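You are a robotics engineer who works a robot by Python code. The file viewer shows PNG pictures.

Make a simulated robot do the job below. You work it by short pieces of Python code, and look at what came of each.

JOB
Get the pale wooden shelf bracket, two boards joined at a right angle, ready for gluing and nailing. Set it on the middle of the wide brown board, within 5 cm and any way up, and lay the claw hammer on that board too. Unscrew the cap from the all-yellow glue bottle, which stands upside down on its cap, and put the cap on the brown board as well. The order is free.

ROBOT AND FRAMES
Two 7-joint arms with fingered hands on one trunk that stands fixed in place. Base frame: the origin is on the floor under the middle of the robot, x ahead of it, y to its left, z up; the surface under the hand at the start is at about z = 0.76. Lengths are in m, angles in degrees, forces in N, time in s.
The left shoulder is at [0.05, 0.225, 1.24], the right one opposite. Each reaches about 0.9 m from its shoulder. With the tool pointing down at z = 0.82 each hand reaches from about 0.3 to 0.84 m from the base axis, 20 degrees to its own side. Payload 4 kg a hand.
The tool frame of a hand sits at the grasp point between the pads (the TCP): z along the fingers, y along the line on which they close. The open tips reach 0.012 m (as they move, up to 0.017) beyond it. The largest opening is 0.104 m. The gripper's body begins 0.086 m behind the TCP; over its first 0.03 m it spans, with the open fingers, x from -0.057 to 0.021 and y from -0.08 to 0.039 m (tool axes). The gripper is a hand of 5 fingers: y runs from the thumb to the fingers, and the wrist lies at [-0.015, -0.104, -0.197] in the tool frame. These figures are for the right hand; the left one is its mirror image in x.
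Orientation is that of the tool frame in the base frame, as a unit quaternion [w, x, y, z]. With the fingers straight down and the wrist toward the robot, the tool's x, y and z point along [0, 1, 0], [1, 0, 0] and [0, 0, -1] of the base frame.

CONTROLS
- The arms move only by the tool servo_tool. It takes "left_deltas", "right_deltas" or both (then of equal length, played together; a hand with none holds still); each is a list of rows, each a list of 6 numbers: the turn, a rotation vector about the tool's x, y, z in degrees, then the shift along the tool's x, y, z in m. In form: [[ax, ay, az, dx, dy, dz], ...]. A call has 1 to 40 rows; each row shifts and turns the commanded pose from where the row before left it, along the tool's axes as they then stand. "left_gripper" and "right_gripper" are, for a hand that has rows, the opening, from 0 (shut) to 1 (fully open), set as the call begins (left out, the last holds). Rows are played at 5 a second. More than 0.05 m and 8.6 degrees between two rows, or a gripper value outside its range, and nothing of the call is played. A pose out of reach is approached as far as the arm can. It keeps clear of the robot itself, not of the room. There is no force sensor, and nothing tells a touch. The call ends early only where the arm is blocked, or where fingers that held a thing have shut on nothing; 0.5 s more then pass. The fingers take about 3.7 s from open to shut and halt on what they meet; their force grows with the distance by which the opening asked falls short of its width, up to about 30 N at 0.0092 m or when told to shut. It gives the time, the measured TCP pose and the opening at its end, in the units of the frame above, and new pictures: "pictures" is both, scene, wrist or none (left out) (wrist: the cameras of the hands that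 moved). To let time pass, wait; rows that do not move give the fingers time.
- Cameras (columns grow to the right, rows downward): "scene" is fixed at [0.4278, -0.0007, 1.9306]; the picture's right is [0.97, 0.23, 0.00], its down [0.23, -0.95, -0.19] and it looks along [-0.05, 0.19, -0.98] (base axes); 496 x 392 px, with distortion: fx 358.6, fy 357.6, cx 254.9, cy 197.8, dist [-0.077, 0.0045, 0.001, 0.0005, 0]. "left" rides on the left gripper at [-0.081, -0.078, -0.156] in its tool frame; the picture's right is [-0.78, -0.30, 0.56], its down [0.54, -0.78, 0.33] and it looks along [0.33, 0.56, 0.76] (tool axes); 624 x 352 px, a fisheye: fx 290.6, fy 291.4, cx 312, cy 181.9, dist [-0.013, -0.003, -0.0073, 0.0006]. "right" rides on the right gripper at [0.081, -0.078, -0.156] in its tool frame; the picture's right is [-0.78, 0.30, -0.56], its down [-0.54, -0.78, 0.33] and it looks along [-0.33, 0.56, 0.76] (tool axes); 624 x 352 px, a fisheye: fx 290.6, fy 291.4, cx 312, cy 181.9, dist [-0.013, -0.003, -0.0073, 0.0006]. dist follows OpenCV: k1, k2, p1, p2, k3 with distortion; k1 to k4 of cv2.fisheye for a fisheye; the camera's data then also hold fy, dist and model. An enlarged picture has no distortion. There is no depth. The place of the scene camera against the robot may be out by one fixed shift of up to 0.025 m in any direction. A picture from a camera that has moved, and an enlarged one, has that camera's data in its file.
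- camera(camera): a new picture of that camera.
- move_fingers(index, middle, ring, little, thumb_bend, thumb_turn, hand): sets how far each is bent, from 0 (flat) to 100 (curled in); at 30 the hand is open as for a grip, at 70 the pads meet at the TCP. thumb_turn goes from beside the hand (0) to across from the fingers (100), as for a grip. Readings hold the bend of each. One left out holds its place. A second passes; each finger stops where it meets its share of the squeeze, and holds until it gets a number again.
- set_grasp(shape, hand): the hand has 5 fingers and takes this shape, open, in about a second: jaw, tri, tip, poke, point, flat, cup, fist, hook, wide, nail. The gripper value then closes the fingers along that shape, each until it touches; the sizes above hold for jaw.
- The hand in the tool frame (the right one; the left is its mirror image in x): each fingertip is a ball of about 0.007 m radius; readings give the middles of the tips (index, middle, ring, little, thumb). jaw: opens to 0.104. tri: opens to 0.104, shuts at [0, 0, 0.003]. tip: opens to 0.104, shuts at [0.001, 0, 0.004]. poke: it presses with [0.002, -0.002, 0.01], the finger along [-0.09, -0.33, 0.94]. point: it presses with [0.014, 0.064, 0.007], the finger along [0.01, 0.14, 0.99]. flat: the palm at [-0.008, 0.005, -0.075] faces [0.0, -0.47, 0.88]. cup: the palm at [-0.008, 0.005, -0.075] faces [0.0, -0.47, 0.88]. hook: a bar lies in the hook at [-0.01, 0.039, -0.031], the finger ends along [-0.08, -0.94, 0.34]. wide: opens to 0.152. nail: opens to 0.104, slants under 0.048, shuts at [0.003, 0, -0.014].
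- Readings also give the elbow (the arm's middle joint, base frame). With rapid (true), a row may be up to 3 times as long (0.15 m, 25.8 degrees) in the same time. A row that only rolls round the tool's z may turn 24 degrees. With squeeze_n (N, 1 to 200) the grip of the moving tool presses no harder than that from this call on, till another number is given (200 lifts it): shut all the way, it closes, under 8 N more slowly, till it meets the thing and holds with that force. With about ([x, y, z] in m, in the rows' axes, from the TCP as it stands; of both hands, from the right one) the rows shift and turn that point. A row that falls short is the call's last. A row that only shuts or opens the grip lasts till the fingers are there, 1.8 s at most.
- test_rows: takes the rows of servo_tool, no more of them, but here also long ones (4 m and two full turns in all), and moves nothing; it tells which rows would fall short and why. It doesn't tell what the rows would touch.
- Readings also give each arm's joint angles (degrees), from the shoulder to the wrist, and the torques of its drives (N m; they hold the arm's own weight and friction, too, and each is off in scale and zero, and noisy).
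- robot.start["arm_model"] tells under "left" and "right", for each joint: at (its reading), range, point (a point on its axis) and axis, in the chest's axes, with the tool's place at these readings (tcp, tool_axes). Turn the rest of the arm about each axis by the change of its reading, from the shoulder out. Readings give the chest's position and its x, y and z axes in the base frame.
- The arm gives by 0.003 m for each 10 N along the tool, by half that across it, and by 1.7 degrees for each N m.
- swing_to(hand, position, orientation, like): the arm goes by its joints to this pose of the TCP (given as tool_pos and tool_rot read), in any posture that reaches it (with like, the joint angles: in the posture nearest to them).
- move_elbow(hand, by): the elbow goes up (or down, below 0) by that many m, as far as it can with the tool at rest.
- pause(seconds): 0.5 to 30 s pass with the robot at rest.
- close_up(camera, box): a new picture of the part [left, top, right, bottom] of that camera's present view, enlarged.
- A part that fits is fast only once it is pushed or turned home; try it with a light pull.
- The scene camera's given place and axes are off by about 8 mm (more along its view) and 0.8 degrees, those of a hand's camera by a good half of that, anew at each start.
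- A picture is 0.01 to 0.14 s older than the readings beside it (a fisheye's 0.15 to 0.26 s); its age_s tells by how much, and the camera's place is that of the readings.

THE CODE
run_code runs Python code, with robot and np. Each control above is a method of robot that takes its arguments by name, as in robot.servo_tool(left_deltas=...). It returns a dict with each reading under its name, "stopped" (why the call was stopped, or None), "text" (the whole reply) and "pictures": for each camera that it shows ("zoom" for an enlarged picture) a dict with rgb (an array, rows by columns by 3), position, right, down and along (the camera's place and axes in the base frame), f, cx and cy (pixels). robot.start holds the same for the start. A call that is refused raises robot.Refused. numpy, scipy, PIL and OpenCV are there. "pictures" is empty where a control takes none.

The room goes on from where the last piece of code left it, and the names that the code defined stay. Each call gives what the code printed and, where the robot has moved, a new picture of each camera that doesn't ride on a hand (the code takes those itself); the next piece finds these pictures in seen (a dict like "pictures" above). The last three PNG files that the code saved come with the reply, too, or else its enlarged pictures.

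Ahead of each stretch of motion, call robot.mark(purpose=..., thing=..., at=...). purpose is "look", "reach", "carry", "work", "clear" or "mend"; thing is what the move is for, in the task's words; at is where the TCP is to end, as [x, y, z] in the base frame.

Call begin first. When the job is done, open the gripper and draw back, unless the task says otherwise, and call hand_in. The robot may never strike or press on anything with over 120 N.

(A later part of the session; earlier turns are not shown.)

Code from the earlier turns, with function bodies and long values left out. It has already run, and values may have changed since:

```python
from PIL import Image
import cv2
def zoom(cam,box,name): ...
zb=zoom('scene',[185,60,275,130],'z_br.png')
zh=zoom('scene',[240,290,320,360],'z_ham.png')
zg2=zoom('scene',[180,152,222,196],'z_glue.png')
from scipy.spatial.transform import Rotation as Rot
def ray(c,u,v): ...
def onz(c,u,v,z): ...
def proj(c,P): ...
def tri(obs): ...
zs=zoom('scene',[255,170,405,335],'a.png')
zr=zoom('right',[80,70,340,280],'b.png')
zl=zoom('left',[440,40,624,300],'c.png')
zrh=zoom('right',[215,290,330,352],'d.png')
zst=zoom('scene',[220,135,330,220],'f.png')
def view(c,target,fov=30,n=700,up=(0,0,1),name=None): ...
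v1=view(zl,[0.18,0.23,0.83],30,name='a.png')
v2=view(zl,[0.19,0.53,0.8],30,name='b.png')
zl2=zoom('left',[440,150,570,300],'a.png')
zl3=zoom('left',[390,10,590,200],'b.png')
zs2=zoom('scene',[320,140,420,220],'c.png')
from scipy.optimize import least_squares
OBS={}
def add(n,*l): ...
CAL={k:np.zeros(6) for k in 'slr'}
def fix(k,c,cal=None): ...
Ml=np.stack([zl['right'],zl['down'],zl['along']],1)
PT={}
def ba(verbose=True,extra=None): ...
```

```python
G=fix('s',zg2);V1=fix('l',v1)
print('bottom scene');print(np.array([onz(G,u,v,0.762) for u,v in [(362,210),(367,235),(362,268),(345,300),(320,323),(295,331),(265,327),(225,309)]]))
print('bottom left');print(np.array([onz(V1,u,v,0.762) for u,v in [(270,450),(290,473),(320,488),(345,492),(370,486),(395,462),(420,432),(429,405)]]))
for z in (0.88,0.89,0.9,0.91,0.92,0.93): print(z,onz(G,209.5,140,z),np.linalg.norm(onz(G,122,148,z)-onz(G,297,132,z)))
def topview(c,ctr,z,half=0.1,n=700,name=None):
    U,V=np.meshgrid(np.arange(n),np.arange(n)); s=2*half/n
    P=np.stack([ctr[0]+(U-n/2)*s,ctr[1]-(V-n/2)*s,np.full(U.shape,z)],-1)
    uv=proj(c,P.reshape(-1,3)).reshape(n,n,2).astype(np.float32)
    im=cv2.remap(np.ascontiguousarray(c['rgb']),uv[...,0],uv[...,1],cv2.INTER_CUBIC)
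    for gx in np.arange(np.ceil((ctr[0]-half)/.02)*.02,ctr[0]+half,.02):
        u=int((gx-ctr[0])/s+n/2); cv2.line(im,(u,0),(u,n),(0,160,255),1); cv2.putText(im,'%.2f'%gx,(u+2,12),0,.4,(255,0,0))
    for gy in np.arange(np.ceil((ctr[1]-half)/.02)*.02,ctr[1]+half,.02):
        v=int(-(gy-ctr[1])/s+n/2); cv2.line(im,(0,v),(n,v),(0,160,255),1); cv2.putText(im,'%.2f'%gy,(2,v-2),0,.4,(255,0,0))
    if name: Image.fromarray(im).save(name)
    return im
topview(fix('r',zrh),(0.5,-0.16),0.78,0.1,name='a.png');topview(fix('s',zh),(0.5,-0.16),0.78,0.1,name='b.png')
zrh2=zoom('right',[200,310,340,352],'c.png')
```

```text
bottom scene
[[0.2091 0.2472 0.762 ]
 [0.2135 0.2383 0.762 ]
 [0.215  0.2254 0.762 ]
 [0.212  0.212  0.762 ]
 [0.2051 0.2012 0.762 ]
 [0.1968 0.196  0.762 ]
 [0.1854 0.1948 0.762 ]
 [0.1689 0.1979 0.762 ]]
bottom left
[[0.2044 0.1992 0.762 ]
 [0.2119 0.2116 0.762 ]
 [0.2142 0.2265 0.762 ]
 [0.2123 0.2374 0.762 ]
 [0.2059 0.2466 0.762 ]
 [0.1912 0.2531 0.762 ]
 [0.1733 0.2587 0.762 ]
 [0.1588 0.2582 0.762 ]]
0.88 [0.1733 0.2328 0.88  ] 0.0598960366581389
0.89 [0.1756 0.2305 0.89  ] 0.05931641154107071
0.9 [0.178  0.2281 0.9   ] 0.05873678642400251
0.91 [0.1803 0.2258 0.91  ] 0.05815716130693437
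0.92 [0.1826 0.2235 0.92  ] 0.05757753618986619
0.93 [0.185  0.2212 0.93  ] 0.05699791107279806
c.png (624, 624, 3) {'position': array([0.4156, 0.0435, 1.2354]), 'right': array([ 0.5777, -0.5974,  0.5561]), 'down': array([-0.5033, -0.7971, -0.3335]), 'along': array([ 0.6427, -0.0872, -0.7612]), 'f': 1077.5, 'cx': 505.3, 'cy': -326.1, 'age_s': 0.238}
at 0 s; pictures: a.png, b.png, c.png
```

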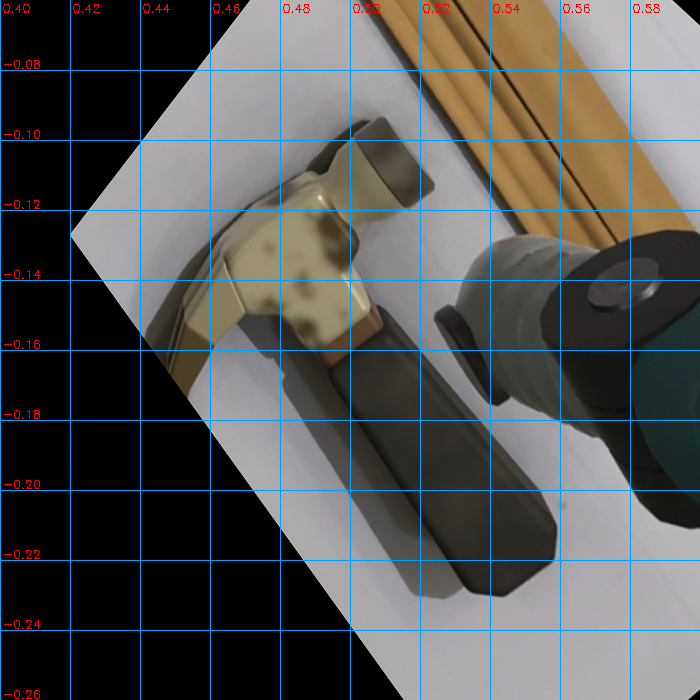

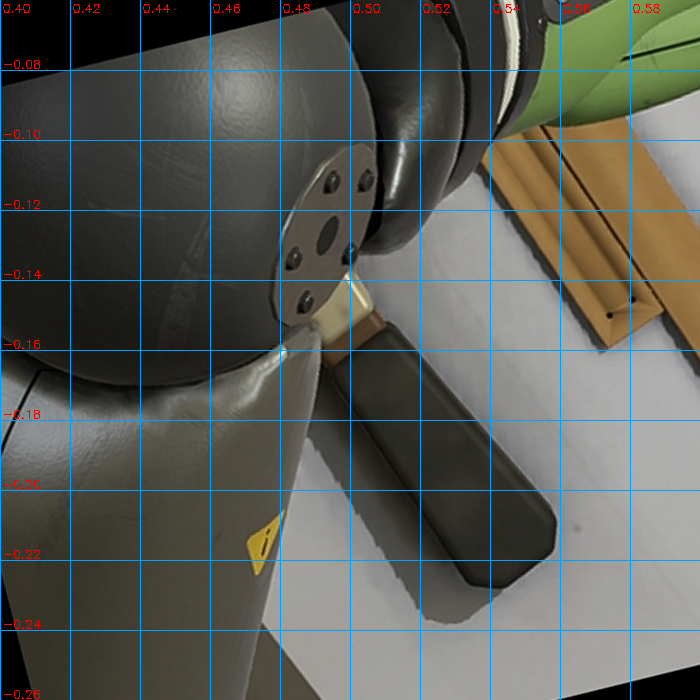

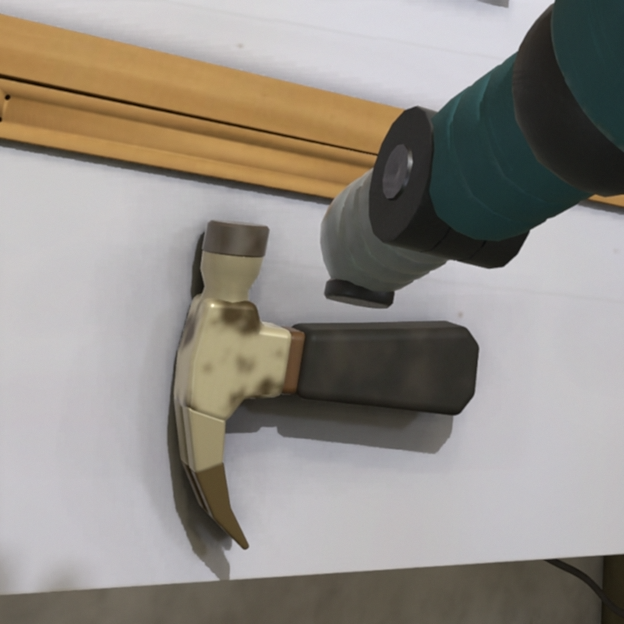

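```python
from scipy.spatial.transform import Slerp
AM=robot.start['arm_model']; CH=np.array([0,0,1.24])
def fk(h,q):
    m=AM[h]; R=np.eye(3); t=np.zeros(3); pts=[];axs=[]
    for i in range(7):
        a=np.array(m['axis'][i]);p_=np.array(m['point'][i])
        pts.append(R@p_+t+CH);axs.append(R@a)
        Ri=Rot.from_rotvec(a/np.linalg.norm(a)*np.radians(q[i]-m['at'][i])).as_matrix()
        t=R@(p_-Ri@p_)+t; R=R@Ri
    return R@np.array(m['tcp'])+t+CH, R@np.array(m['tool_axes']).T, np.array(pts),np.array(axs)
def ik(h,P,Rm,q0,w=0.002):
    rg=np.array(AM[h]['range']);q0=np.clip(np.array(q0,float),rg[:,0]+1,rg[:,1]-1)
    def f(q):
        p_,R_,_,_=fk(h,q)
        return np.concatenate([(p_-P)*10,Rot.from_matrix(R_@Rm.T).as_rotvec(),w*np.radians(q-q0)])
    s=least_squares(f,q0,bounds=(rg[:,0],rg[:,1]))
    return s.x,np.linalg.norm(s.fun[:6])
def q2R(q): return Rot.from_quat([q[1],q[2],q[3],q[0]]).as_matrix()
def R2q(R): x=Rot.from_matrix(R).as_quat(); return [x[3],x[0],x[1],x[2]]
def Rz(a): return Rot.from_euler('z',a,degrees=True).as_matrix()
def Rx(a): return Rot.from_euler('x',a,degrees=True).as_matrix()
def Ry(a): return Rot.from_euler('y',a,degrees=True).as_matrix()
RD=np.array([[0,1,0],[1,0,0],[0,0,-1.]])
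def down(yaw): return Rz(yaw)@RD      # yaw = heading of tool y
def sideL(head,pitch):  # left hand, index up; head = heading of tool z
    return Rz(head)@Ry(pitch)@np.array([[0,0,1],[0,1,0],[-1.,0,0]])
def sideR(head,pitch):
    return Rz(head)@Ry(pitch)@np.array([[0,0,1],[0,-1,0],[1.,0,0]])
LAST=robot.start
def meas(h,r=None):
    r=r or LAST; return np.array(r[h+'_tool_pos']),q2R(r[h+'_tool_rot'])
CMD={h:meas(h) for h in ('left','right')}
def torows(start,poses):
    P,R=start;rows=[]
    for P2,R2 in poses:
        rows.append([float(v) for v in np.concatenate([np.degrees(Rot.from_matrix(R.T@R2).as_rotvec()),R.T@(np.array(P2)-P)])]);P,R=np.array(P2),R2
    return rows
def test(left=None,right=None):
    kw={}
    if left: kw['left_deltas']=torows(CMD['left'],left)
    if right: kw['right_deltas']=torows(CMD['right'],right)
    r=robot.test_rows(**kw); print(r['text']); return r
A3=lambda *a:np.array(a,float)
BC=(PT['A']+PT['B']+PT['C']+PT['D'])/4; U=(PT['D']-PT['A']+PT['C']-PT['B']);U[2]=0;U/=np.linalg.norm(U);W=np.array([-U[1],U[0],0]);Z=A3(0,0,1)
print(BC,U,W,np.degrees(np.arctan2(U[1],U[0])))
bl=PT['bFR']-PT['bFL'];bl[2]=0;bl/=np.linalg.norm(bl);bn=A3(-bl[1],bl[0],0);ybr=np.degrees(np.arctan2(-bn[1],-bn[0]))
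gb=(PT['tFL']+PT['tBR'])/2;gb[2]=0.835;print(gb,ybr)
db=BC+U*0.035;db[2]=0.848
r=test(left=[(gb+Z*.1,down(ybr)),(gb,down(ybr)),(gb+Z*.1,down(ybr)),(db+Z*.08,down(-53.6)),(db,down(-53.6))]);print({k:v for k,v in r.items() if k!='text'})
for P,R in [(gb+Z*.1,down(ybr)),(gb,down(ybr)),(db,down(-53.6))]:
    q,e=ik('left',P,R,LAST['left_joint angles']);print(q.round(),e,fk('left',q)[2][3])
```

```text
[0.6437 0.0871 0.7715] [ 0.5937 -0.8047  0.    ] [0.8047 0.5937 0.    ] -53.582037534901346
[0.2043 0.4902 0.835 ] -63.90261770891186
every row is in reach
left fingertips at the last pose, as now bent (base frame): [[0.691, 0.009, 0.844], [0.705, 0.018, 0.843], [0.72, 0.027, 0.847], [0.73, 0.039, 0.866], [0.627, 0.107, 0.845]]
{'stopped': None, 'every row is in reach': '', 'left fingertips at the last pose, as now bent (base frame)': [[0.691, 0.009, 0.844], [0.705, 0.018, 0.843], [0.72, 0.027, 0.847], [0.73, 0.039, 0.866], [0.627, 0.107, 0.845]], 'pictures': {}}
[  91.  125. -110.  115.  120.  -66.  -87.] 2.139724701559981e-05 [-0.1361  0.522   1.2308]
[ 105.  122. -133.  107.  114.  -59.  -93.] 2.4019895676033976e-05 [-0.1157  0.5287  1.1831]
[ 51.  16. -47.  63.  59. -61. -27.] 1.3200027497345745e-05 [0.3221 0.3055 1.034 ]
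at 0 s; pictures: scene
```

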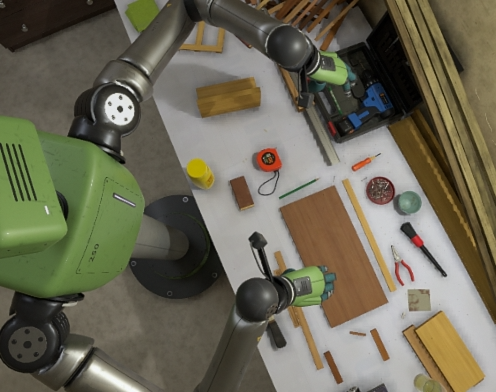

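```python
BT=A3(0.180,0.226,0.83)
pre=[(gb+Z*.1,down(ybr)),(db+Z*.1,down(-53.6))]
for head,pitch in [(-20,0),(-20,20),(-50,10),(-80,10),(-110,0),(-110,20)]:
    R=sideL(head,pitch);print('--',head,pitch)
    r=robot.test_rows(left_deltas=torows(CMD['left'],pre+[(BT-R[:,2]*.1+Z*.08,R),(BT-R[:,2]*.08,R),(BT,R)]));print(r['text'].split('left fingertips')[0])
    best=sorted([ik('left',BT,R,q0,0.0005) for q0 in ([-30,30,0,100,0,0,0],[0,60,-40,110,60,-40,0],[-20,40,-20,110,-60,40,0])],key=lambda t:t[1])
    for q,e in best: print(q.round(),round(e,4),fk('left',q)[2][3],fk('left',q)[2][5])
print('right on cap in place')
for yaw in range(30,241,30):
    r=robot.test_rows(right_deltas=torows(CMD['right'],[(A3(.4,.15,1.0),down((yaw+23)/2)),(A3(.18,.226,.98),down(yaw)),(A3(.18,.226,.9),down(yaw))]));print(yaw,r['text'].split('right fingertips')[0])
```

```text
-- -20 0
every row is in reach

[-63.   2.  -6. 107.  27.  51.  67.] 0.0 [-0.2538  0.2323  1.0652] [-0.041   0.1953  0.8149]
[-62.   8. -11. 107.  36.  55.  60.] 0.0 [-0.2488  0.2676  1.0616] [-0.041   0.1953  0.8149]
[-55.  26. -29. 107.  58.  70.  44.] 0.0 [-0.2018  0.3708  1.0444] [-0.041   0.1953  0.815 ]
-- -20 20
left hand would fall short: row 3, 4, 5 (row 3: joint 4 at its end (1 is at the shoulder); short by 0.304 m and 67.0 degrees; another posture of the arm reaches the last pose)

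[-66.  22. -21. 121.  69.  52.  20.] 0.0 [-0.2421  0.3471  1.0895] [-0.0347  0.193   0.8833]
[-66.  22. -21. 121.  69.  52.  20.] 0.0 [-0.2421  0.3471  1.0895] [-0.0347  0.193   0.8833]
[ -66.  -23.   19.  132. -106.   24. -172.] 0.4282 [-0.2389  0.0942  1.0906] [0.0057 0.2509 0.9331]
-- -50 10
left hand would fall short: row 3 (row 3: the arm would meet the robot's body; short by 0.005 m and 1.0 degrees; another posture of the arm reaches the last pose)

[-66.  34. -10. 113.  34.  42.  64.] 0.0 [-0.208   0.4189  1.1031] [-0.0265  0.3096  0.8494]
[-54.  54. -34. 113.  61.  59.  44.] 0.0 [-0.1134  0.5032  1.1029] [-0.0265  0.3096  0.8494]
[-66.  34. -10. 113.  33.  42.  65.] 0.0 [-0.2092  0.4172  1.103 ] [-0.0265  0.3096  0.8494]
-- -80 10
every row is in reach

[-59.  56. -13. 109.  17.  44.  87.] 0.0 [-0.1085  0.5141  1.1208] [0.043  0.4017 0.8494]
[-55.  62. -20. 109.  26.  46.  79.] 0.0 [-0.0799  0.5307  1.1278] [0.043  0.4017 0.8494]
[-28.  75. -59. 109.  48.  57.  62.] 0.0 [0.0082 0.558  1.1386] [0.043  0.4017 0.8494]
-- -110 0
every row is in reach

[-39.  32.   8.  95. 131. -80. -31.] 0.0 [-0.1232  0.411   0.9985] [0.1494 0.4471 0.815 ]
[-26.  66. -38.  95.  -4.  63. 114.] 0.0 [-0.0039  0.5387  1.093 ] [0.1494 0.447  0.8149]
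[-24.  66. -41.  95.  -2.  63. 112.] 0.0 [0.0016 0.5407 1.0954] [0.1494 0.447  0.8149]
-- -110 20
every row is in reach

[-47.  34.  14. 109. 119. -68. -32.] 0.0 [-0.1486  0.4237  1.0302] [0.1471 0.4407 0.8834]
[-34.  78. -34. 109.   2.  43.  98.] 0.0 [0.0154 0.5646 1.16  ] [0.147  0.4407 0.8832]
[-34.  78. -34. 109.   2.  43.  98.] 0.0 [0.0166 0.5648 1.1605] [0.147  0.4407 0.8832]
right on cap in place
30 right hand would fall short: row 2, 3 (row 2: the arm would meet the robot's body; short by 0.074 m and 1.0 degrees; no clear posture reaches the last pose from here; it does with the tool turned by [8.0, 29.0, 0.0] degrees about the base axes)

60 right hand would fall short: row 2, 3 (row 2: the arm would meet the robot's body; short by 0.032 m and 2.0 degrees; no clear posture reaches the last pose from here; it does with the tool turned by [-13.0, 8.0, 0.0] degrees about the base axes)

90 every row is in reach

120 every row is in reach

150 every row is in reach

180 every row is in reach

210 right hand would fall short: row 2, 3 (row 2: the arm would meet the robot's body; short by 0.04 m and 15.0 degrees; no clear posture reaches the last pose from here; it does with the tool turned by [26.0, 15.0, 0.0] degrees about the base axes)

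240 right hand would fall short: row 2, 3 (row 2: the arm would meet the robot's body; short by 0.077 m and 35.0 degrees; no clear posture reaches the last pose from here; it does with the tool turned by [29.0, 8.0, 0.0] degrees about the base axes)
at 0 s; pictures: scene
```

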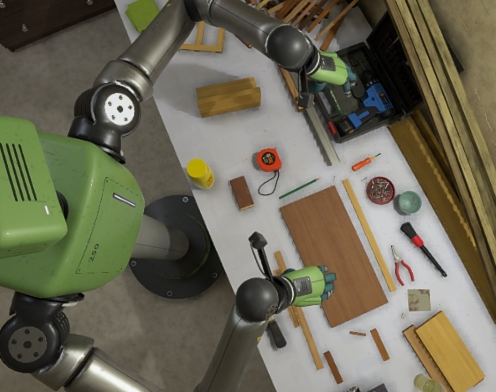

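```python
def plan(start,wps,step=0.04,ang=7.5,blend=0.35):
    ps=[start]+[(np.array(P,float),R) for P,R in wps]
    L=np.array([max(np.linalg.norm(b[0]-a[0])/step,np.degrees(Rot.from_matrix(a[1].T@b[1]).magnitude())/ang,1e-3) for a,b in zip(ps,ps[1:])])
    T=np.concatenate([[0],np.cumsum(L)]);PP=np.array([p[0] for p in ps]);sl=Slerp(T,Rot.from_matrix([p[1] for p in ps]))
    def lin(t): t=min(max(t,0),T[-1]); return np.array([np.interp(t,T,PP[:,k]) for k in range(3)]),sl(t).as_matrix()
    def mix(a,b,s): return a[0]+(b[0]-a[0])*s,a[1]@Rot.from_rotvec(Rot.from_matrix(a[1].T@b[1]).as_rotvec()*s).as_matrix()
    def at(t):
        for i in range(1,len(T)-1):
            a,b=T[i]-blend*min(L[i-1],4),T[i]+blend*min(L[i],4)
            if a<t<b:
                s=(t-a)/(b-a);return mix(mix(lin(a),ps[i],s),mix(ps[i],lin(b),s),s)
        return lin(t)
    n=max(1,int(np.ceil(T[-1]+0.8)))
    while True:
        w=np.ones(n)
        if n>2: w[0]=.6;w[-1]=.5
        out=[at(t) for t in np.cumsum(w)/w.sum()*T[-1]]
        rw=np.array(torows(start,out))
        if np.linalg.norm(rw[:,:3],axis=1).max()<8.5 and np.linalg.norm(rw[:,3:],axis=1).max()<0.049: return out
        n+=1
def show(r,hs=('left','right')):
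    print('t',r.get('clock'),'stopped',r['stopped'])
    for h in hs:
        P,R=meas(h,r)
        print(h,P,'err',P-CMD[h][0],np.degrees(Rot.from_matrix(R@CMD[h][1].T).as_rotvec()).round(1),'w',r[h+'_grip_width'],'bend',r[h+'_bend'],'\n  q',r[h+'_joint angles'],'tq',r[h+'_joint torques'],'elbow',r[h+'_elbow'],'\n  tips',r[h+'_fingertips'])
def play(left=None,right=None,lg=None,rg=None,**kw):
    global LAST
    n=max(len(left or []),len(right or []));assert n<=40,n
    hs=[]
    for h,ps,g in (('left',left,lg),('right',right,rg)):
        if ps:
            ps=list(ps)+[ps[-1]]*(n-len(ps));kw[h+'_deltas']=torows(CMD[h],ps);hs.append((h,ps[-1]))
            if g is not None: kw[h+'_gripper']=g
    r=robot.servo_tool(**kw);LAST=r
    for h,p_ in hs: CMD[h]=(np.array(p_[0]),p_[1])
    show(r,[h for h,_ in hs])
    if r['stopped']: print(r['text'])
    return r
def go(h,wps,g=None,step=0.04,ang=7.5,**kw):
    ps=plan(CMD[h],wps,step,ang)
    return play(**{h:ps,h[0]+'g':g},**kw)
def grip(h,g,**kw): return play(**{h:[CMD[h]],h[0]+'g':g},**kw)
def mark(p_,t,at): robot.mark(purpose=p_,thing=t,at=[float(v) for v in at])
gh=A3(0.505,-0.162,0.778);Rh=down(36.2)
mark('reach','claw hammer',gh)
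r=go('right',[(gh+Z*.075,Rh)],g=0.6)
print(r['text'])
R1=robot.camera(camera='right')['pictures']['right'];Image.fromarray(R1['rgb']).resize((1248,704),Image.LANCZOS).save('a.png')
print(proj(R1,gh))
zr1=zoom('right',[180,130,380,330],'b.png')
```

```text
t 2.1 stopped None
right [ 0.5041 -0.1624  0.8522] err [-0.0009 -0.0004 -0.0008] [-0.2 -0.1 -0.2] w 0.0638 bend [46.0, 46.0, 46.0, 46.0, 45.0, 99.0] 
  q [45.4, 51.8, -67.1, 109.9, 47.1, -51.3, 22.9] tq [12.12, 6.0, 8.0, 2.88, -0.41, 1.11, 0.05] elbow [0.2212, -0.4897, 1.0857] 
  tips [[0.0062, 0.039, 0.0035], [-0.011, 0.0383, 0.0039], [-0.0268, 0.0389, -0.0005], [-0.0423, 0.0414, -0.0117], [-0.0004, -0.0389, 0.0033]]
clock: 2.1
left_tool_pos: [0.4782, 0.4253, 1.1239]
left_tool_rot: [0.001, 0.549, 0.836, 0.0]
left_grip_width: 0.1037
left_shape: jaw
left_bend: [30.0, 30.0, 30.0, 30.0, 30.0, 97.0]
left_fingertips: [[-0.0059, 0.058, 0.0039], [0.0113, 0.0592, 0.0036], [0.028, 0.0601, 0.0003], [0.0429, 0.0578, -0.0191], [0.0004, -0.059, 0.002]]
left_joint angles: [40.4, 75.7, -18.6, 119.5, 59.8, -93.8, 52.1]
left_joint torques: [8.83, 8.84, 7.09, 0.17, -0.66, 0.43, 0.0]
left_elbow: [0.1247, 0.5652, 1.1808]
right_tool_pos: [0.5041, -0.1624, 0.8522]
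right_tool_rot: [0.001, 0.454, 0.891, -0.001]
right_grip_width: 0.0638
right_shape: jaw
right_bend: [46.0, 46.0, 46.0, 46.0, 45.0, 99.0]
right_fingertips: [[0.0062, 0.039, 0.0035], [-0.011, 0.0383, 0.0039], [-0.0268, 0.0389, -0.0005], [-0.0423, 0.0414, -0.0117], [-0.0004, -0.0389, 0.0033]]
right_joint angles: [45.4, 51.8, -67.1, 109.9, 47.1, -51.3, 22.9]
right_joint torques: [12.12, 6.0, 8.0, 2.88, -0.41, 1.11, 0.05]
right_elbow: [0.2212, -0.4897, 1.0857]
right joints allow a turn about the tool's z of: [90.0, -190.0]
chest position: [0.0002, 0.0008, 1.2396]
chest axes: [[1.0, 0.0, 0.0], [0.0, 1.0, 0.0], [0.0, 0.0, 1.0]]
[[264.5684 250.9873]]
b.png (624, 624, 3) {'position': array([ 0.3943, -0.14  ,  1.0079]), 'right': array([ 0.6956, -0.4528,  0.5578]), 'down': array([-0.3165, -0.8901, -0.328 ]), 'along': array([ 0.645 ,  0.0517, -0.7625]), 'f': 770.7, 'cx': 420.8, 'cy': 151.2, 'age_s': 0.228}
at 2 s; pictures: scene, a.png, b.png
```

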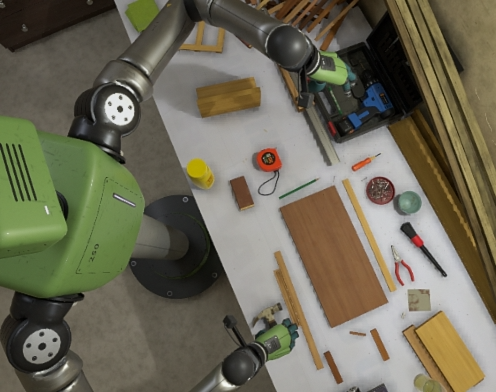

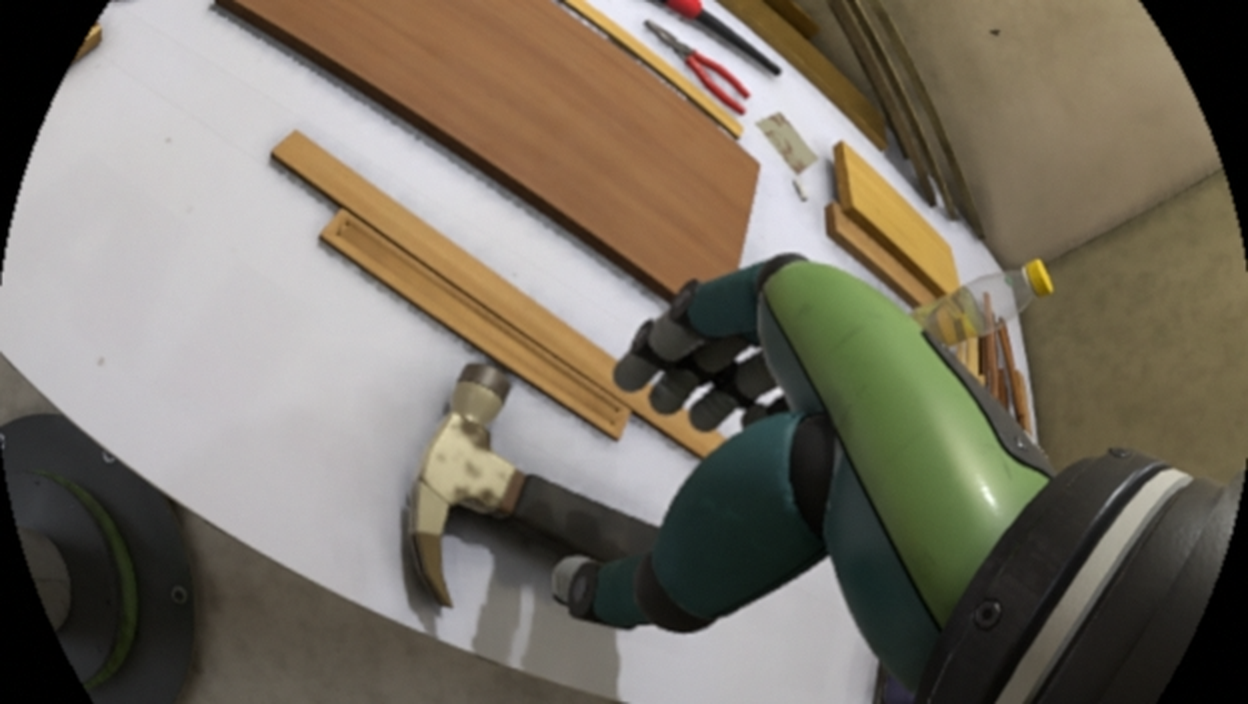

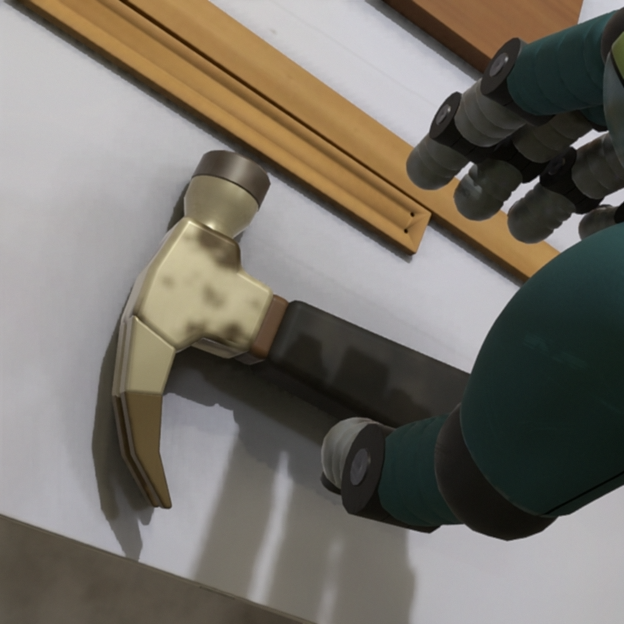

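```python
add('h1',('r',zr1,133,316),('r',zrh,140,493))
add('h2',('r',zr1,175,347),('r',zrh,185,508))
add('h3',('r',zr1,171,506),('r',zrh2,248,547))
add('h4',('r',zr1,162,394),('r',zrh,182,561))
add('m1',('r',zr1,412.5,213.5),('s',zh,345.5,188))
add('m2',('r',zr1,405.5,230),('s',zh,332,191))
add('h5',('r',zr1,273,293),('r',zrh,267,398),('s',zh,217,160))
ba()
topview(fix('r',zr1),(0.5,-0.16),0.778,0.1,name='a.png');
```

```text
s [-0.2421 -0.2492 -0.0316] [-0.0145  0.0058  0.0201]
l [-0.2807 -0.0537 -0.1011] [0.0011 0.     0.0025]
r [-0.0732 -0.3296  0.6442] [ 0.0015  0.0008 -0.0037]
A [0.4421 0.1927 0.7727] [0.3 0.2 0.5 0.3]
B [0.5999 0.3084 0.7726] [1.  0.7 0.5 0.8]
C [ 0.8384 -0.0181  0.7728] [0.3 0.5 0.5]
D [ 0.6818 -0.1327  0.7726] [0.2 0.2]
pen [0.5514 0.3243 0.7629] [0.3 0.1 0.3]
sTL [0.623  0.3317 0.7647] [0.8 0.5 0.4]
sTR [0.6399 0.3429 0.7647] [0.6 0.1 0.7]
sBL [0.8455 0.0137 0.7646] [0.4 0.4]
sBR [0.8597 0.0243 0.7646] [0.7 0.6]
nail [0.5958 0.3411 0.7622] [0.2 0.  0.2]
sd [0.7383 0.4597 0.7682] [0.3 0.3 0.4]
s2a [0.4577 0.0498 0.7579] [0.2 0.2]
s2b [0.4734 0.0606 0.7659] [0.1 0.1]
tFL [0.1157 0.4373 0.8656] [0.1 0.3]
tBL [0.1082 0.4528 0.8656] [0.  0.1]
bFL [0.1141 0.438  0.7601] [0.4 0.7]
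bFR [0.2993 0.5281 0.7601] [0.2 0.4]
bBL [0.0673 0.5347 0.7745] [0.1 0.1]
bBR [0.2522 0.6243 0.7749] [0.2 0.4]
tBR [0.2924 0.543  0.8656] [0.3 0.6]
h1 [ 0.4617 -0.1336  0.781 ] [0.3 0.3]
h2 [ 0.4677 -0.1471  0.7827] [0.2 0.2]
h3 [ 0.4479 -0.1842  0.7823] [0.1 0.1]
h4 [ 0.4587 -0.1568  0.7823] [0.1 0.1]
m1 [ 0.5804 -0.1461  0.7643] [0.4 0.4]
m2 [ 0.5734 -0.1501  0.7644] [0.1 0.1]
h5 [ 0.5045 -0.1472  0.7792] [0.6 0.4 0.3]
at 2 s; pictures: a.png
```

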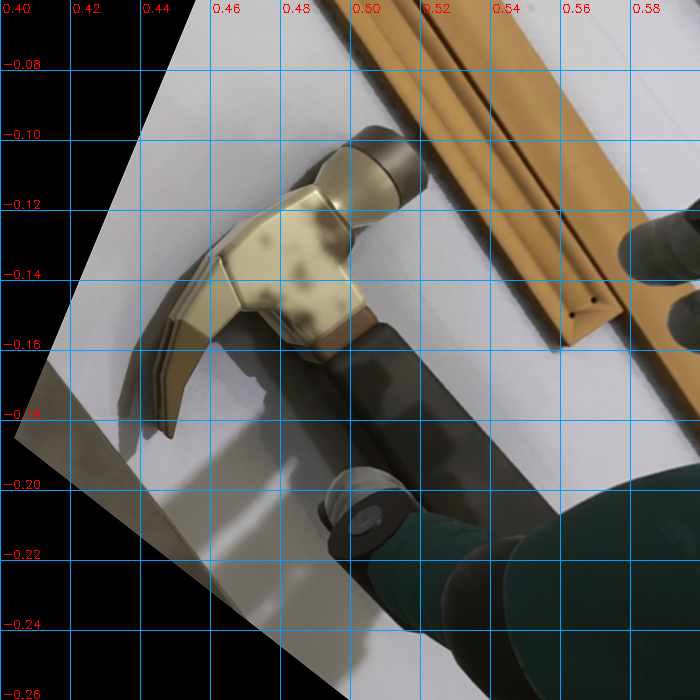

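```python
BC=(PT['A']+PT['B']+PT['C']+PT['D'])/4
gh=A3(0.5045,-0.164,0.7765)
mark('reach','claw hammer',gh)
go('right',[(gh,Rh)],step=0.03)
r=grip('right',0.0)
```

```text
t 3.5 stopped None
right [ 0.5028 -0.1643  0.7762] err [-0.0017 -0.0003 -0.0003] [-0.2  0.1 -0.2] w 0.064 bend [46.0, 46.0, 46.0, 46.0, 45.0, 99.0] 
  q [39.1, 48.3, -69.0, 101.5, 41.3, -43.0, 21.6] tq [12.2, 7.42, 7.96, 3.66, -0.35, 0.99, 0.01] elbow [0.213, -0.4744, 1.0484] 
  tips [[0.0062, 0.039, 0.0035], [-0.011, 0.0383, 0.0039], [-0.0268, 0.0389, -0.0005], [-0.0423, 0.0414, -0.0117], [-0.0004, -0.0389, 0.0033]]
t 6.1 stopped None
right [ 0.5023 -0.1647  0.7779] err [-0.0022 -0.0007  0.0014] [-0.4 -0.  -0.4] w 0.0151 bend [64.0, 64.0, 63.0, 68.0, 62.0, 100.0] 
  q [39.0, 48.3, -68.9, 101.6, 40.8, -43.3, 21.9] tq [11.75, 5.5, 7.66, 4.07, 0.06, 1.3, 0.14] elbow [0.213, -0.4744, 1.0484] 
  tips [[0.0142, 0.014, 0.0037], [-0.0105, 0.0157, 0.0028], [-0.0267, 0.0172, -0.001], [-0.0398, 0.0134, -0.0131], [0.0014, -0.0183, 0.0027]]
at 6 s; pictures: scene
```

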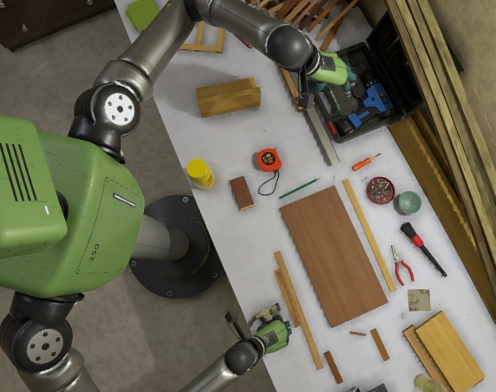

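```python
zr2=zoom('right',[200,130,400,330],'b.png')
topview(fix('r',zr2),(0.5,-0.16),0.781,0.1,name='a.png');
```

```text
b.png (624, 624, 3) {'position': array([ 0.3917, -0.1417,  0.9333]), 'right': array([ 0.6946, -0.4513,  0.5601]), 'down': array([-0.3164, -0.891 , -0.3255]), 'along': array([ 0.646 ,  0.0489, -0.7618]), 'f': 782.2, 'cx': 353.1, 'cy': 153.3, 'age_s': 0.242}
at 6 s; pictures: b.png, a.png
```

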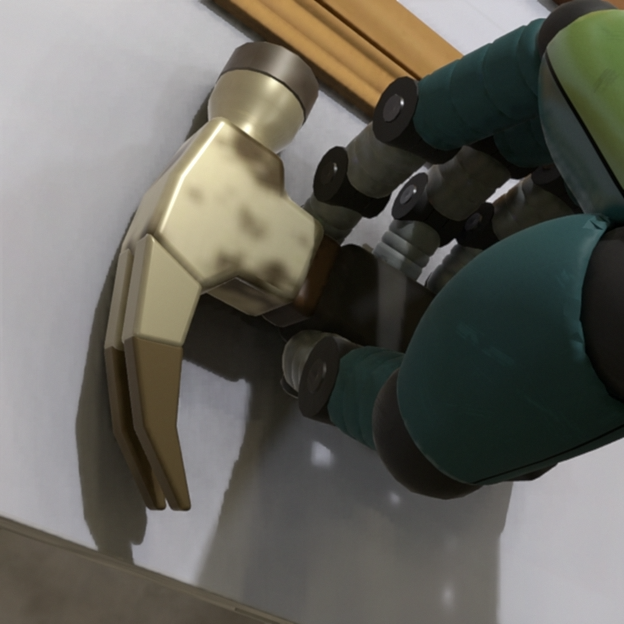

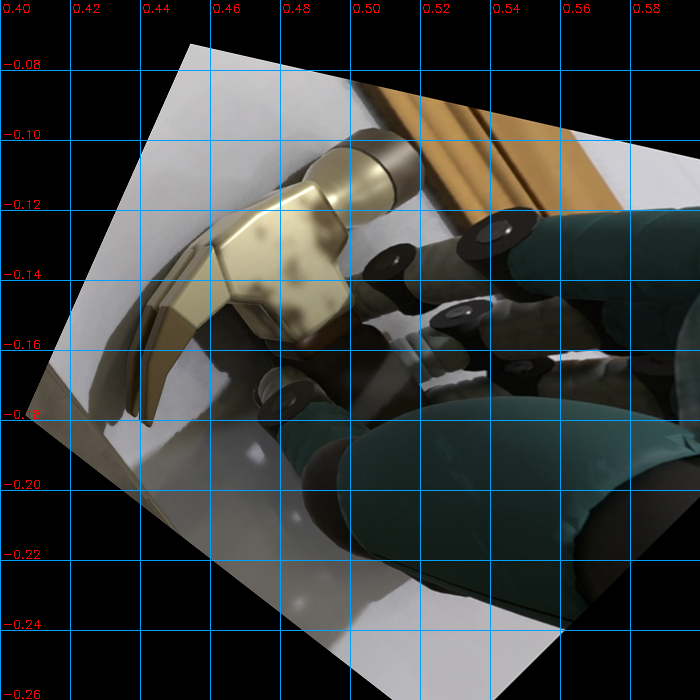

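```python
dh=BC+U*0.118-W*0.01;dh[2]=0.7905
mark('carry','claw hammer',dh)
go('right',[(gh+Z*.075,Rh),(dh+Z*.065,Rh),(dh+Z*.025,Rh)],step=0.035)
zr3=zoom('right',[200,130,400,330],'b.png')
zs3=zoom('scene',[255,170,405,335],'a.png')
```

```text
t 9.0 stopped None
right [ 0.7047 -0.0163  0.814 ] err [ 0.0021 -0.003  -0.0015] [ 0.   0.  -0.3] w 0.0145 bend [62.0, 64.0, 66.0, 69.0, 62.0, 100.0] 
  q [59.7, 9.5, -68.0, 48.5, 57.4, -44.7, -0.4] tq [21.97, -0.64, 7.0, 4.28, 0.03, 1.71, 0.09] elbow [0.3558, -0.261, 1.0733] 
  tips [[0.0045, 0.0153, 0.0046], [-0.0105, 0.0157, 0.0028], [-0.0267, 0.0146, -0.0016], [-0.0417, 0.0108, -0.012], [0.0006, -0.0159, 0.0018]]
b.png (624, 624, 3) {'position': array([0.594 , 0.0036, 0.9721]), 'right': array([ 0.6947, -0.4546,  0.5574]), 'down': array([-0.3154, -0.8891, -0.3319]), 'along': array([ 0.6464,  0.0546, -0.761 ]), 'f': 782.2, 'cx': 353.1, 'cy': 153.3, 'age_s': 0.255}
a.png (388, 496, 3) {'position': array([ 0.4278, -0.0007,  1.9306]), 'right': array([0.972 , 0.2348, 0.    ]), 'down': array([ 0.2304, -0.9537, -0.1935]), 'along': array([-0.0454,  0.1881, -0.9811]), 'f': 822.1, 'cx': 71.4, 'cy': 64.8, 'age_s': 0.114}
at 9 s; pictures: scene, b.png, a.png
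```

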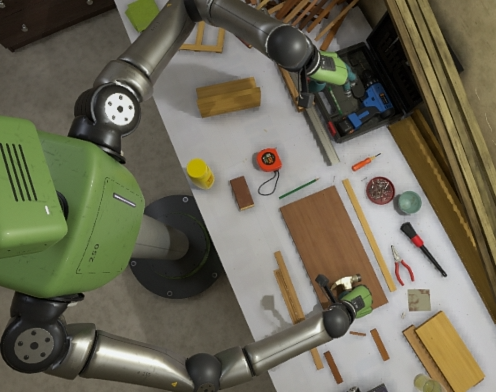

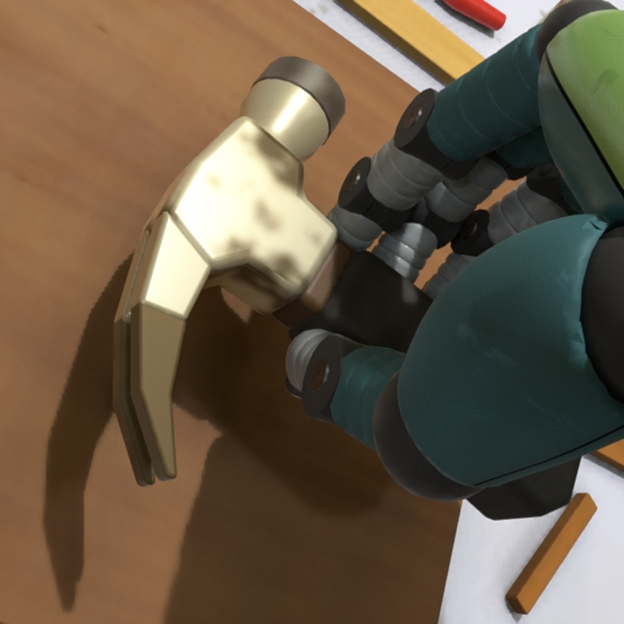

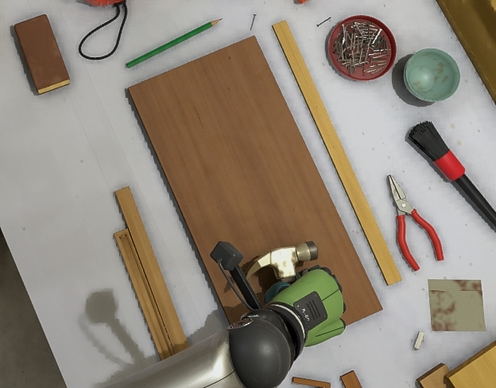

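```python
C3=fix('r',zr3);C1=fix('r',zr1)
mp=np.array([PT['h1'],PT['h2'],PT['h3'],PT['h4'],onz(C1,186,217,0.782),onz(C1,270,290,0.781),onz(C1,249,346,0.782)])
uv=np.array([(171,212),(211,267),(175,477),(183,318),(248,117),(335,232),(298,291)],float)
def f(x): return (proj(C3,Rot.from_rotvec(x[:3]).apply(mp-gh)+x[3:])-uv).ravel()
s=least_squares(f,np.concatenate([np.zeros(3),meas('right')[0]]));print(s.fun.round(),np.degrees(s.x[:3])@U,np.degrees(s.x[:3])@W,np.degrees(s.x[2]),s.x[3:])
pp=Rot.from_rotvec(s.x[:3]).apply(np.array([[.448,-.184,.768],[.47,-.122,.762],[.514,-.106,.761],[.547,-.225,.762]])-gh)+s.x[3:]
print(pp,(pp-BC)@U)
```

```text
[-3.  1.  2. -2. -2. -2.  3.  2. -0. -2. -2.  1.  3.  1.] -2.4584482896853275 0.28048675358451713 -12.942334074391566 [ 0.7031 -0.0207  0.8157]
[[ 0.6433 -0.0276  0.8097]
 [ 0.6783  0.0277  0.8014]
 [ 0.7247  0.0334  0.7984]
 [ 0.7303 -0.0899  0.8013]] [0.0943 0.0706 0.0935 0.1961]
at 9 s; pictures: none, as the robot has not moved
```

```python
dh=dh-U*0.003;dh[2]=0.7895
mark('carry','claw hammer',dh)
go('right',[(dh,Rh)],step=0.012)
wait=A3(0.36,0.0,0.98)
mark('clear','claw hammer',wait)
grip('right',0.55)
zr4=zoom('right',[200,130,400,330],'b.png')
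test(right=[(dh+Z*.09,Rh),(wait,down(80))]);
```

```text
t 9.9 stopped None
right [ 0.701  -0.0115  0.7908] err [ 0.0002 -0.0006  0.0013] [ 0.1 -0.2 -0.4] w 0.0146 bend [62.0, 65.0, 66.0, 69.0, 62.0, 100.0] 
  q [58.1, 7.8, -68.0, 45.3, 57.1, -42.0, -1.8] tq [20.18, -1.71, 5.77, 4.51, 0.1, 1.47, 0.06] elbow [0.3491, -0.2556, 1.0622] 
  tips [[0.0045, 0.0153, 0.0046], [-0.0095, 0.0148, 0.003], [-0.0267, 0.0138, -0.0021], [-0.0417, 0.0108, -0.012], [0.0008, -0.0174, 0.0021]]
t 11.5 stopped None
right [ 0.7004 -0.0105  0.7894] err [-0.0004  0.0004 -0.0001] [ 0.2  0.1 -0.4] w 0.0578 bend [48.0, 48.0, 48.0, 48.0, 47.0, 100.0] 
  q [58.1, 7.6, -67.9, 44.9, 57.3, -41.9, -2.1] tq [19.91, -1.14, 5.32, 3.54, 0.03, 1.17, -0.02] elbow [0.3477, -0.2561, 1.0598] 
  tips [[0.006, 0.0364, 0.0042], [-0.0114, 0.0349, 0.0041], [-0.0284, 0.0361, 0.0005], [-0.0421, 0.038, -0.0123], [0.0002, -0.0374, 0.0025]]
b.png (624, 624, 3) {'position': array([0.5916, 0.0095, 0.946 ]), 'right': array([ 0.6961, -0.4549,  0.5554]), 'down': array([-0.3162, -0.8888, -0.3318]), 'along': array([ 0.6446,  0.0554, -0.7625]), 'f': 782.2, 'cx': 353.1, 'cy': 153.3, 'age_s': 0.226}
every row is in reach
right fingertips at the last pose, as now bent (base frame): [[0.361, 0.037, 0.976], [0.377, 0.033, 0.976], [0.394, 0.031, 0.98], [0.408, 0.031, 0.992], [0.354, -0.036, 0.977]]
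at 12 s; pictures: scene, b.png
```

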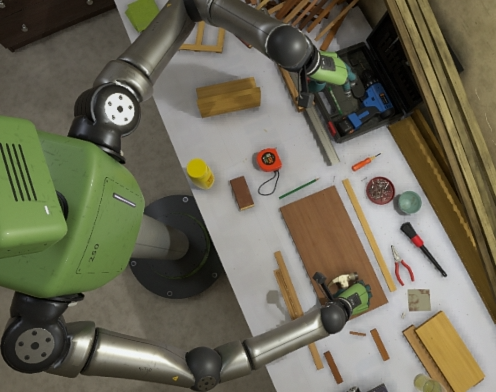

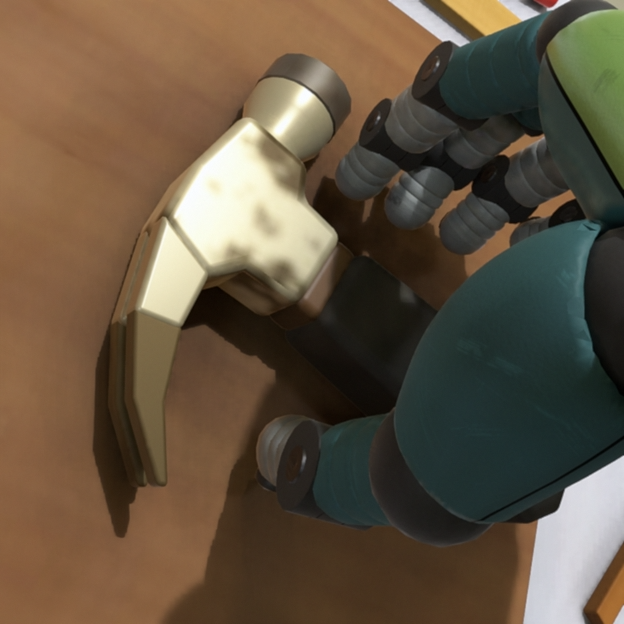

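```python
go('right',[(dh+Z*.09,Rh),(wait,down(80))],g=0.9)
gb=(PT['tFL']+PT['tBR'])/2;gb[2]=0.835;Rb=down(ybr)
mark('reach','shelf bracket',gb)
go('left',[(gb+Z*.085,Rb)],g=0.6)
zl4=zoom('left',[170,60,480,350],'a.png')
zs4=zoom('scene',[255,170,405,335],'b.png')
R2=robot.camera(camera='right')['pictures']['right'];print(proj(R2,[BT,BT+Z*.08,BT-Z*.07]))
u,v=proj(R2,BT)[0];zr5=zoom('right',[int(u-55),int(v-55),int(u+55),int(v+55)],'c.png')
```

```text
t 14.4 stopped None
right [ 0.3589 -0.0004  0.9817] err [-0.0011 -0.0004  0.0017] [-0.2 -0.2 -0.2] w 0.0952 bend [33.0, 34.0, 34.0, 35.0, 34.0, 98.0] 
  q [60.3, 37.5, -70.4, 128.5, 68.4, -67.8, 4.9] tq [13.22, 1.4, 7.87, 1.65, 0.02, 1.15, -0.07] elbow [0.3038, -0.4218, 1.1019] 
  tips [[0.0059, 0.0535, 0.0044], [-0.0106, 0.0529, 0.0042], [-0.0278, 0.0541, 0.0001], [-0.0431, 0.0525, -0.0171], [0.0003, -0.0549, 0.0027]]
t 17.4 stopped None
left [0.2034 0.491  0.9215] err [-0.0006  0.0009  0.0015] [ 0.1  0.  -0.2] w 0.0636 bend [46.0, 46.0, 46.0, 46.0, 45.0, 99.0] 
  q [67.9, 120.6, -101.6, 113.9, 133.0, -53.7, -97.7] tq [-1.1, 5.04, 6.12, 0.05, 0.6, -0.21, 0.01] elbow [-0.0992, 0.533, 1.2964] 
  tips [[-0.0057, 0.0384, 0.0037], [0.0109, 0.0386, 0.0042], [0.0267, 0.0388, -0.0002], [0.0425, 0.0398, -0.0122], [0.0, -0.0386, 0.0027]]
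a.png (624, 624, 3) {'position': array([0.0973, 0.526 , 1.0788]), 'right': array([-0.8284, -0.071 , -0.5556]), 'down': array([ 0.1423,  0.9328, -0.3312]), 'along': array([ 0.5418, -0.3534, -0.7626]), 'f': 449.4, 'cx': 277.9, 'cy': 254.8, 'age_s': 0.197}
b.png (388, 496, 3) {'position': array([ 0.4278, -0.0007,  1.9306]), 'right': array([0.972 , 0.2348, 0.    ]), 'down': array([ 0.2304, -0.9537, -0.1935]), 'along': array([-0.0454,  0.1881, -0.9811]), 'f': 822.1, 'cx': 71.4, 'cy': 64.8, 'age_s': 0.066}
[[169.0719  51.6304]
 [183.8793   8.5693]
 [160.5491  81.5565]]
Traceback (most recent call last):
  File "code20", line 8, in <module>
    u,v=proj(R2,BT)[0];zr5=zoom('right',[int(u-55),int(v-55),int(u+55),int(v+55)],'c.png')
                           ~~~~^^^^^^^^^^^^^^^^^^^^^^^^^^^^^^^^^^^^^^^^^^^^^^^^^^^^^^^^^^^
  File "code2", line 4, in zoom
    r=robot.close_up(camera=cam,box=box)
Refused: -3 is not a number from 0 to 352
at 17 s; pictures: scene, a.png, b.png
```

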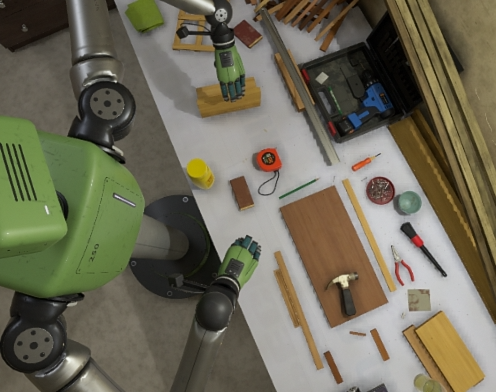

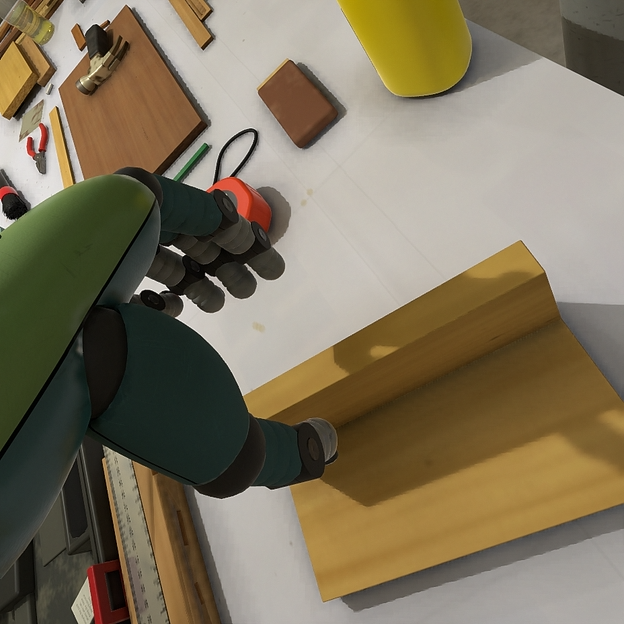

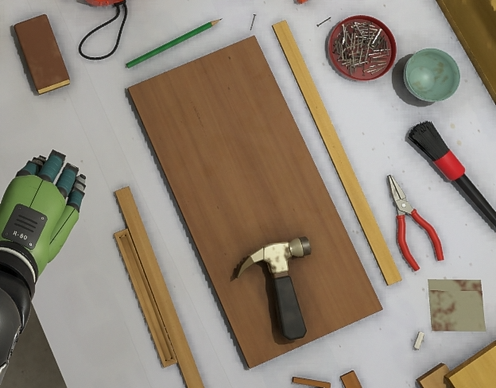

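```python
L2=robot.camera(camera='left')['pictures']['left'];print(proj(L2,[BT,BT+Z*.08,BT-Z*.07]))
zr5=zoom('right',[130,0,225,105],'a.png')
zl5=zoom('left',[320,0,440,100],'b.png')
print(proj(fix('l',zl4),[PT[n] for n in ['tFL','tBL','bBR','A','D']]))
Hs=fix('s',zs4);print([((onz(Hs,u,v,0.79)-BC)@U).round(4) for u,v in [(265,245),(305,237),(296,339)]])
```

```text
[[381.5022  39.7411]
 [352.8799  -4.8285]
 [399.8792  71.6879]]
a.png (624, 624, 3) {'position': array([ 0.265 , -0.0617,  1.1377]), 'right': array([0.8134, 0.1544, 0.5609]), 'down': array([ 0.39 , -0.86 , -0.329]), 'along': array([ 0.4316,  0.4863, -0.7597]), 'f': 1026.7, 'cx': 931.5, 'cy': 911.0, 'age_s': 0.24}
b.png (624, 624, 3) {'position': array([0.0973, 0.526 , 1.0788]), 'right': array([-0.8284, -0.071 , -0.5556]), 'down': array([ 0.1423,  0.9328, -0.3312]), 'along': array([ 0.5418, -0.3534, -0.7626]), 'f': 1170.9, 'cx': -33.2, 'cy': 946.9, 'age_s': 0.197}
[[520.5708 231.6263]
 [544.5154 262.1566]
 [329.859  597.5589]
 [200.4209 117.6365]
 [123.821    4.1533]]
[np.float64(0.0646), np.float64(0.0758), np.float64(0.1884)]
at 17 s; pictures: a.png, b.png
```

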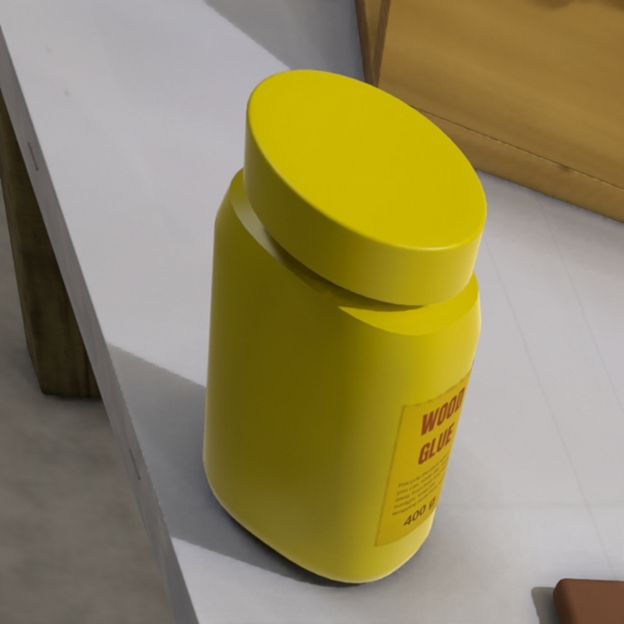

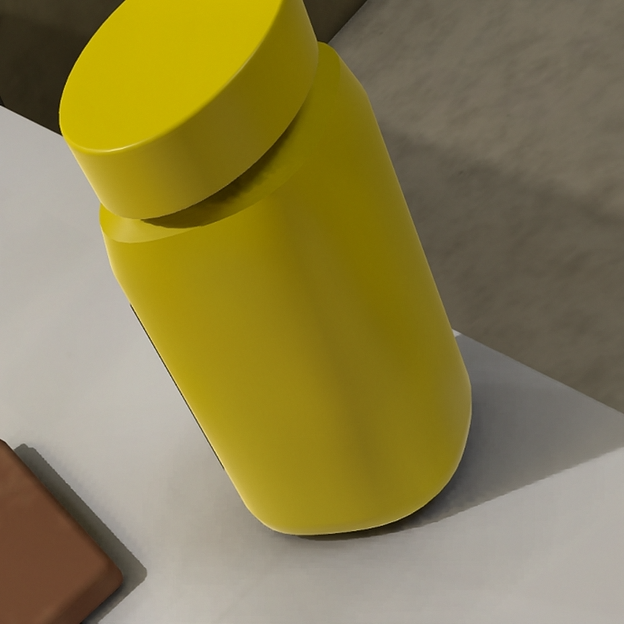

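```python
for n,uv in [('tFL',(520,240)),('tBL',(545,271)),('bBR',(323,602)),('A',(205,122)),('D',(127,6))]: add(n,('l',zl4,*uv))
add('bFL',('r',zr5,377,108)); OBS['bFL'].pop()
ba()
wl=zoom('left',[0,0,624,352],'a.png');wr=zoom('right',[0,0,624,352],'b.png')
Image.fromarray(robot.camera(camera='scene')['pictures']['scene']['rgb']).resize((1240,980),Image.LANCZOS).save('c.png')
```

```text
s [-0.2831 -0.1207  0.0894] [-0.0157  0.0027  0.0172]
l [-0.3074 -0.2389 -0.0481] [-0.0005 -0.0012  0.003 ]
r [-0.0463 -0.3135  0.7684] [ 0.0011  0.0001 -0.0034]
A [0.4431 0.1953 0.7693] [0.1 0.5 0.6 0.4 1.1]
B [0.6024 0.3116 0.7693] [1.  0.7 0.5 0.7]
C [ 0.842  -0.0174  0.7694] [0.5 0.4 0.3]
D [ 0.6834 -0.1329  0.7695] [0.3 0.6 1. ]
pen [0.5535 0.3275 0.76  ] [0.4 0.  0.4]
sTL [0.6257 0.3351 0.7611] [0.8 0.3 0.5]
sTR [0.6427 0.3463 0.7612] [0.6 0.2 0.8]
sBL [0.8493 0.0148 0.7611] [0.2 0.3]
sBR [0.8636 0.0254 0.7611] [1.  0.9]
nail [0.5978 0.344  0.7605] [0.3 0.4 0.1]
sd [0.742  0.4639 0.7651] [0.6 0.3 0.5]
s2a [0.4584 0.0515 0.7578] [0.5 0.5]
s2b [0.4743 0.0623 0.7637] [0.1 0.1]
tFL [0.1176 0.4402 0.8678] [0.8 0.3 0.8]
tBL [0.11   0.4557 0.8678] [0.5 0.4 0.6]
bFL [0.1146 0.4419 0.7588] [0.4 0.8]
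bFR [0.3005 0.5322 0.7587] [0.3 0.6]
bBL [0.0694 0.5369 0.7778] [0.1 0.2]
bBR [0.2553 0.6239 0.7834] [0.6 0.2 0.5]
tBR [0.294  0.5455 0.8679] [0.3 0.7]
h1 [ 0.4622 -0.1324  0.7798] [0.2 0.2]
h2 [ 0.4682 -0.1459  0.7814] [0.1 0.1]
h3 [ 0.4483 -0.1832  0.7807] [0.2 0.2]
h4 [ 0.4592 -0.1558  0.7809] [0.1 0.1]
m1 [ 0.5813 -0.1453  0.7632] [0.5 0.5]
m2 [ 0.5742 -0.1492  0.7632] [0. 0.]
h5 [ 0.505  -0.1462  0.778 ] [0.5 0.3 0.4]
a.png (624, 624, 3) {'position': array([0.0973, 0.526 , 1.0788]), 'right': array([-0.8284, -0.071 , -0.5556]), 'down': array([ 0.1423,  0.9328, -0.3312]), 'along': array([ 0.5418, -0.3534, -0.7626]), 'f': 145.5, 'cx': 311.8, 'cy': 311.8, 'age_s': 0.197}
b.png (624, 624, 3) {'position': array([ 0.265 , -0.0617,  1.1377]), 'right': array([0.8134, 0.1544, 0.5609]), 'down': array([ 0.39 , -0.86 , -0.329]), 'along': array([ 0.4316,  0.4863, -0.7597]), 'f': 145.5, 'cx': 311.8, 'cy': 311.8, 'age_s': 0.24}
at 17 s; pictures: a.png, b.png, c.png
```

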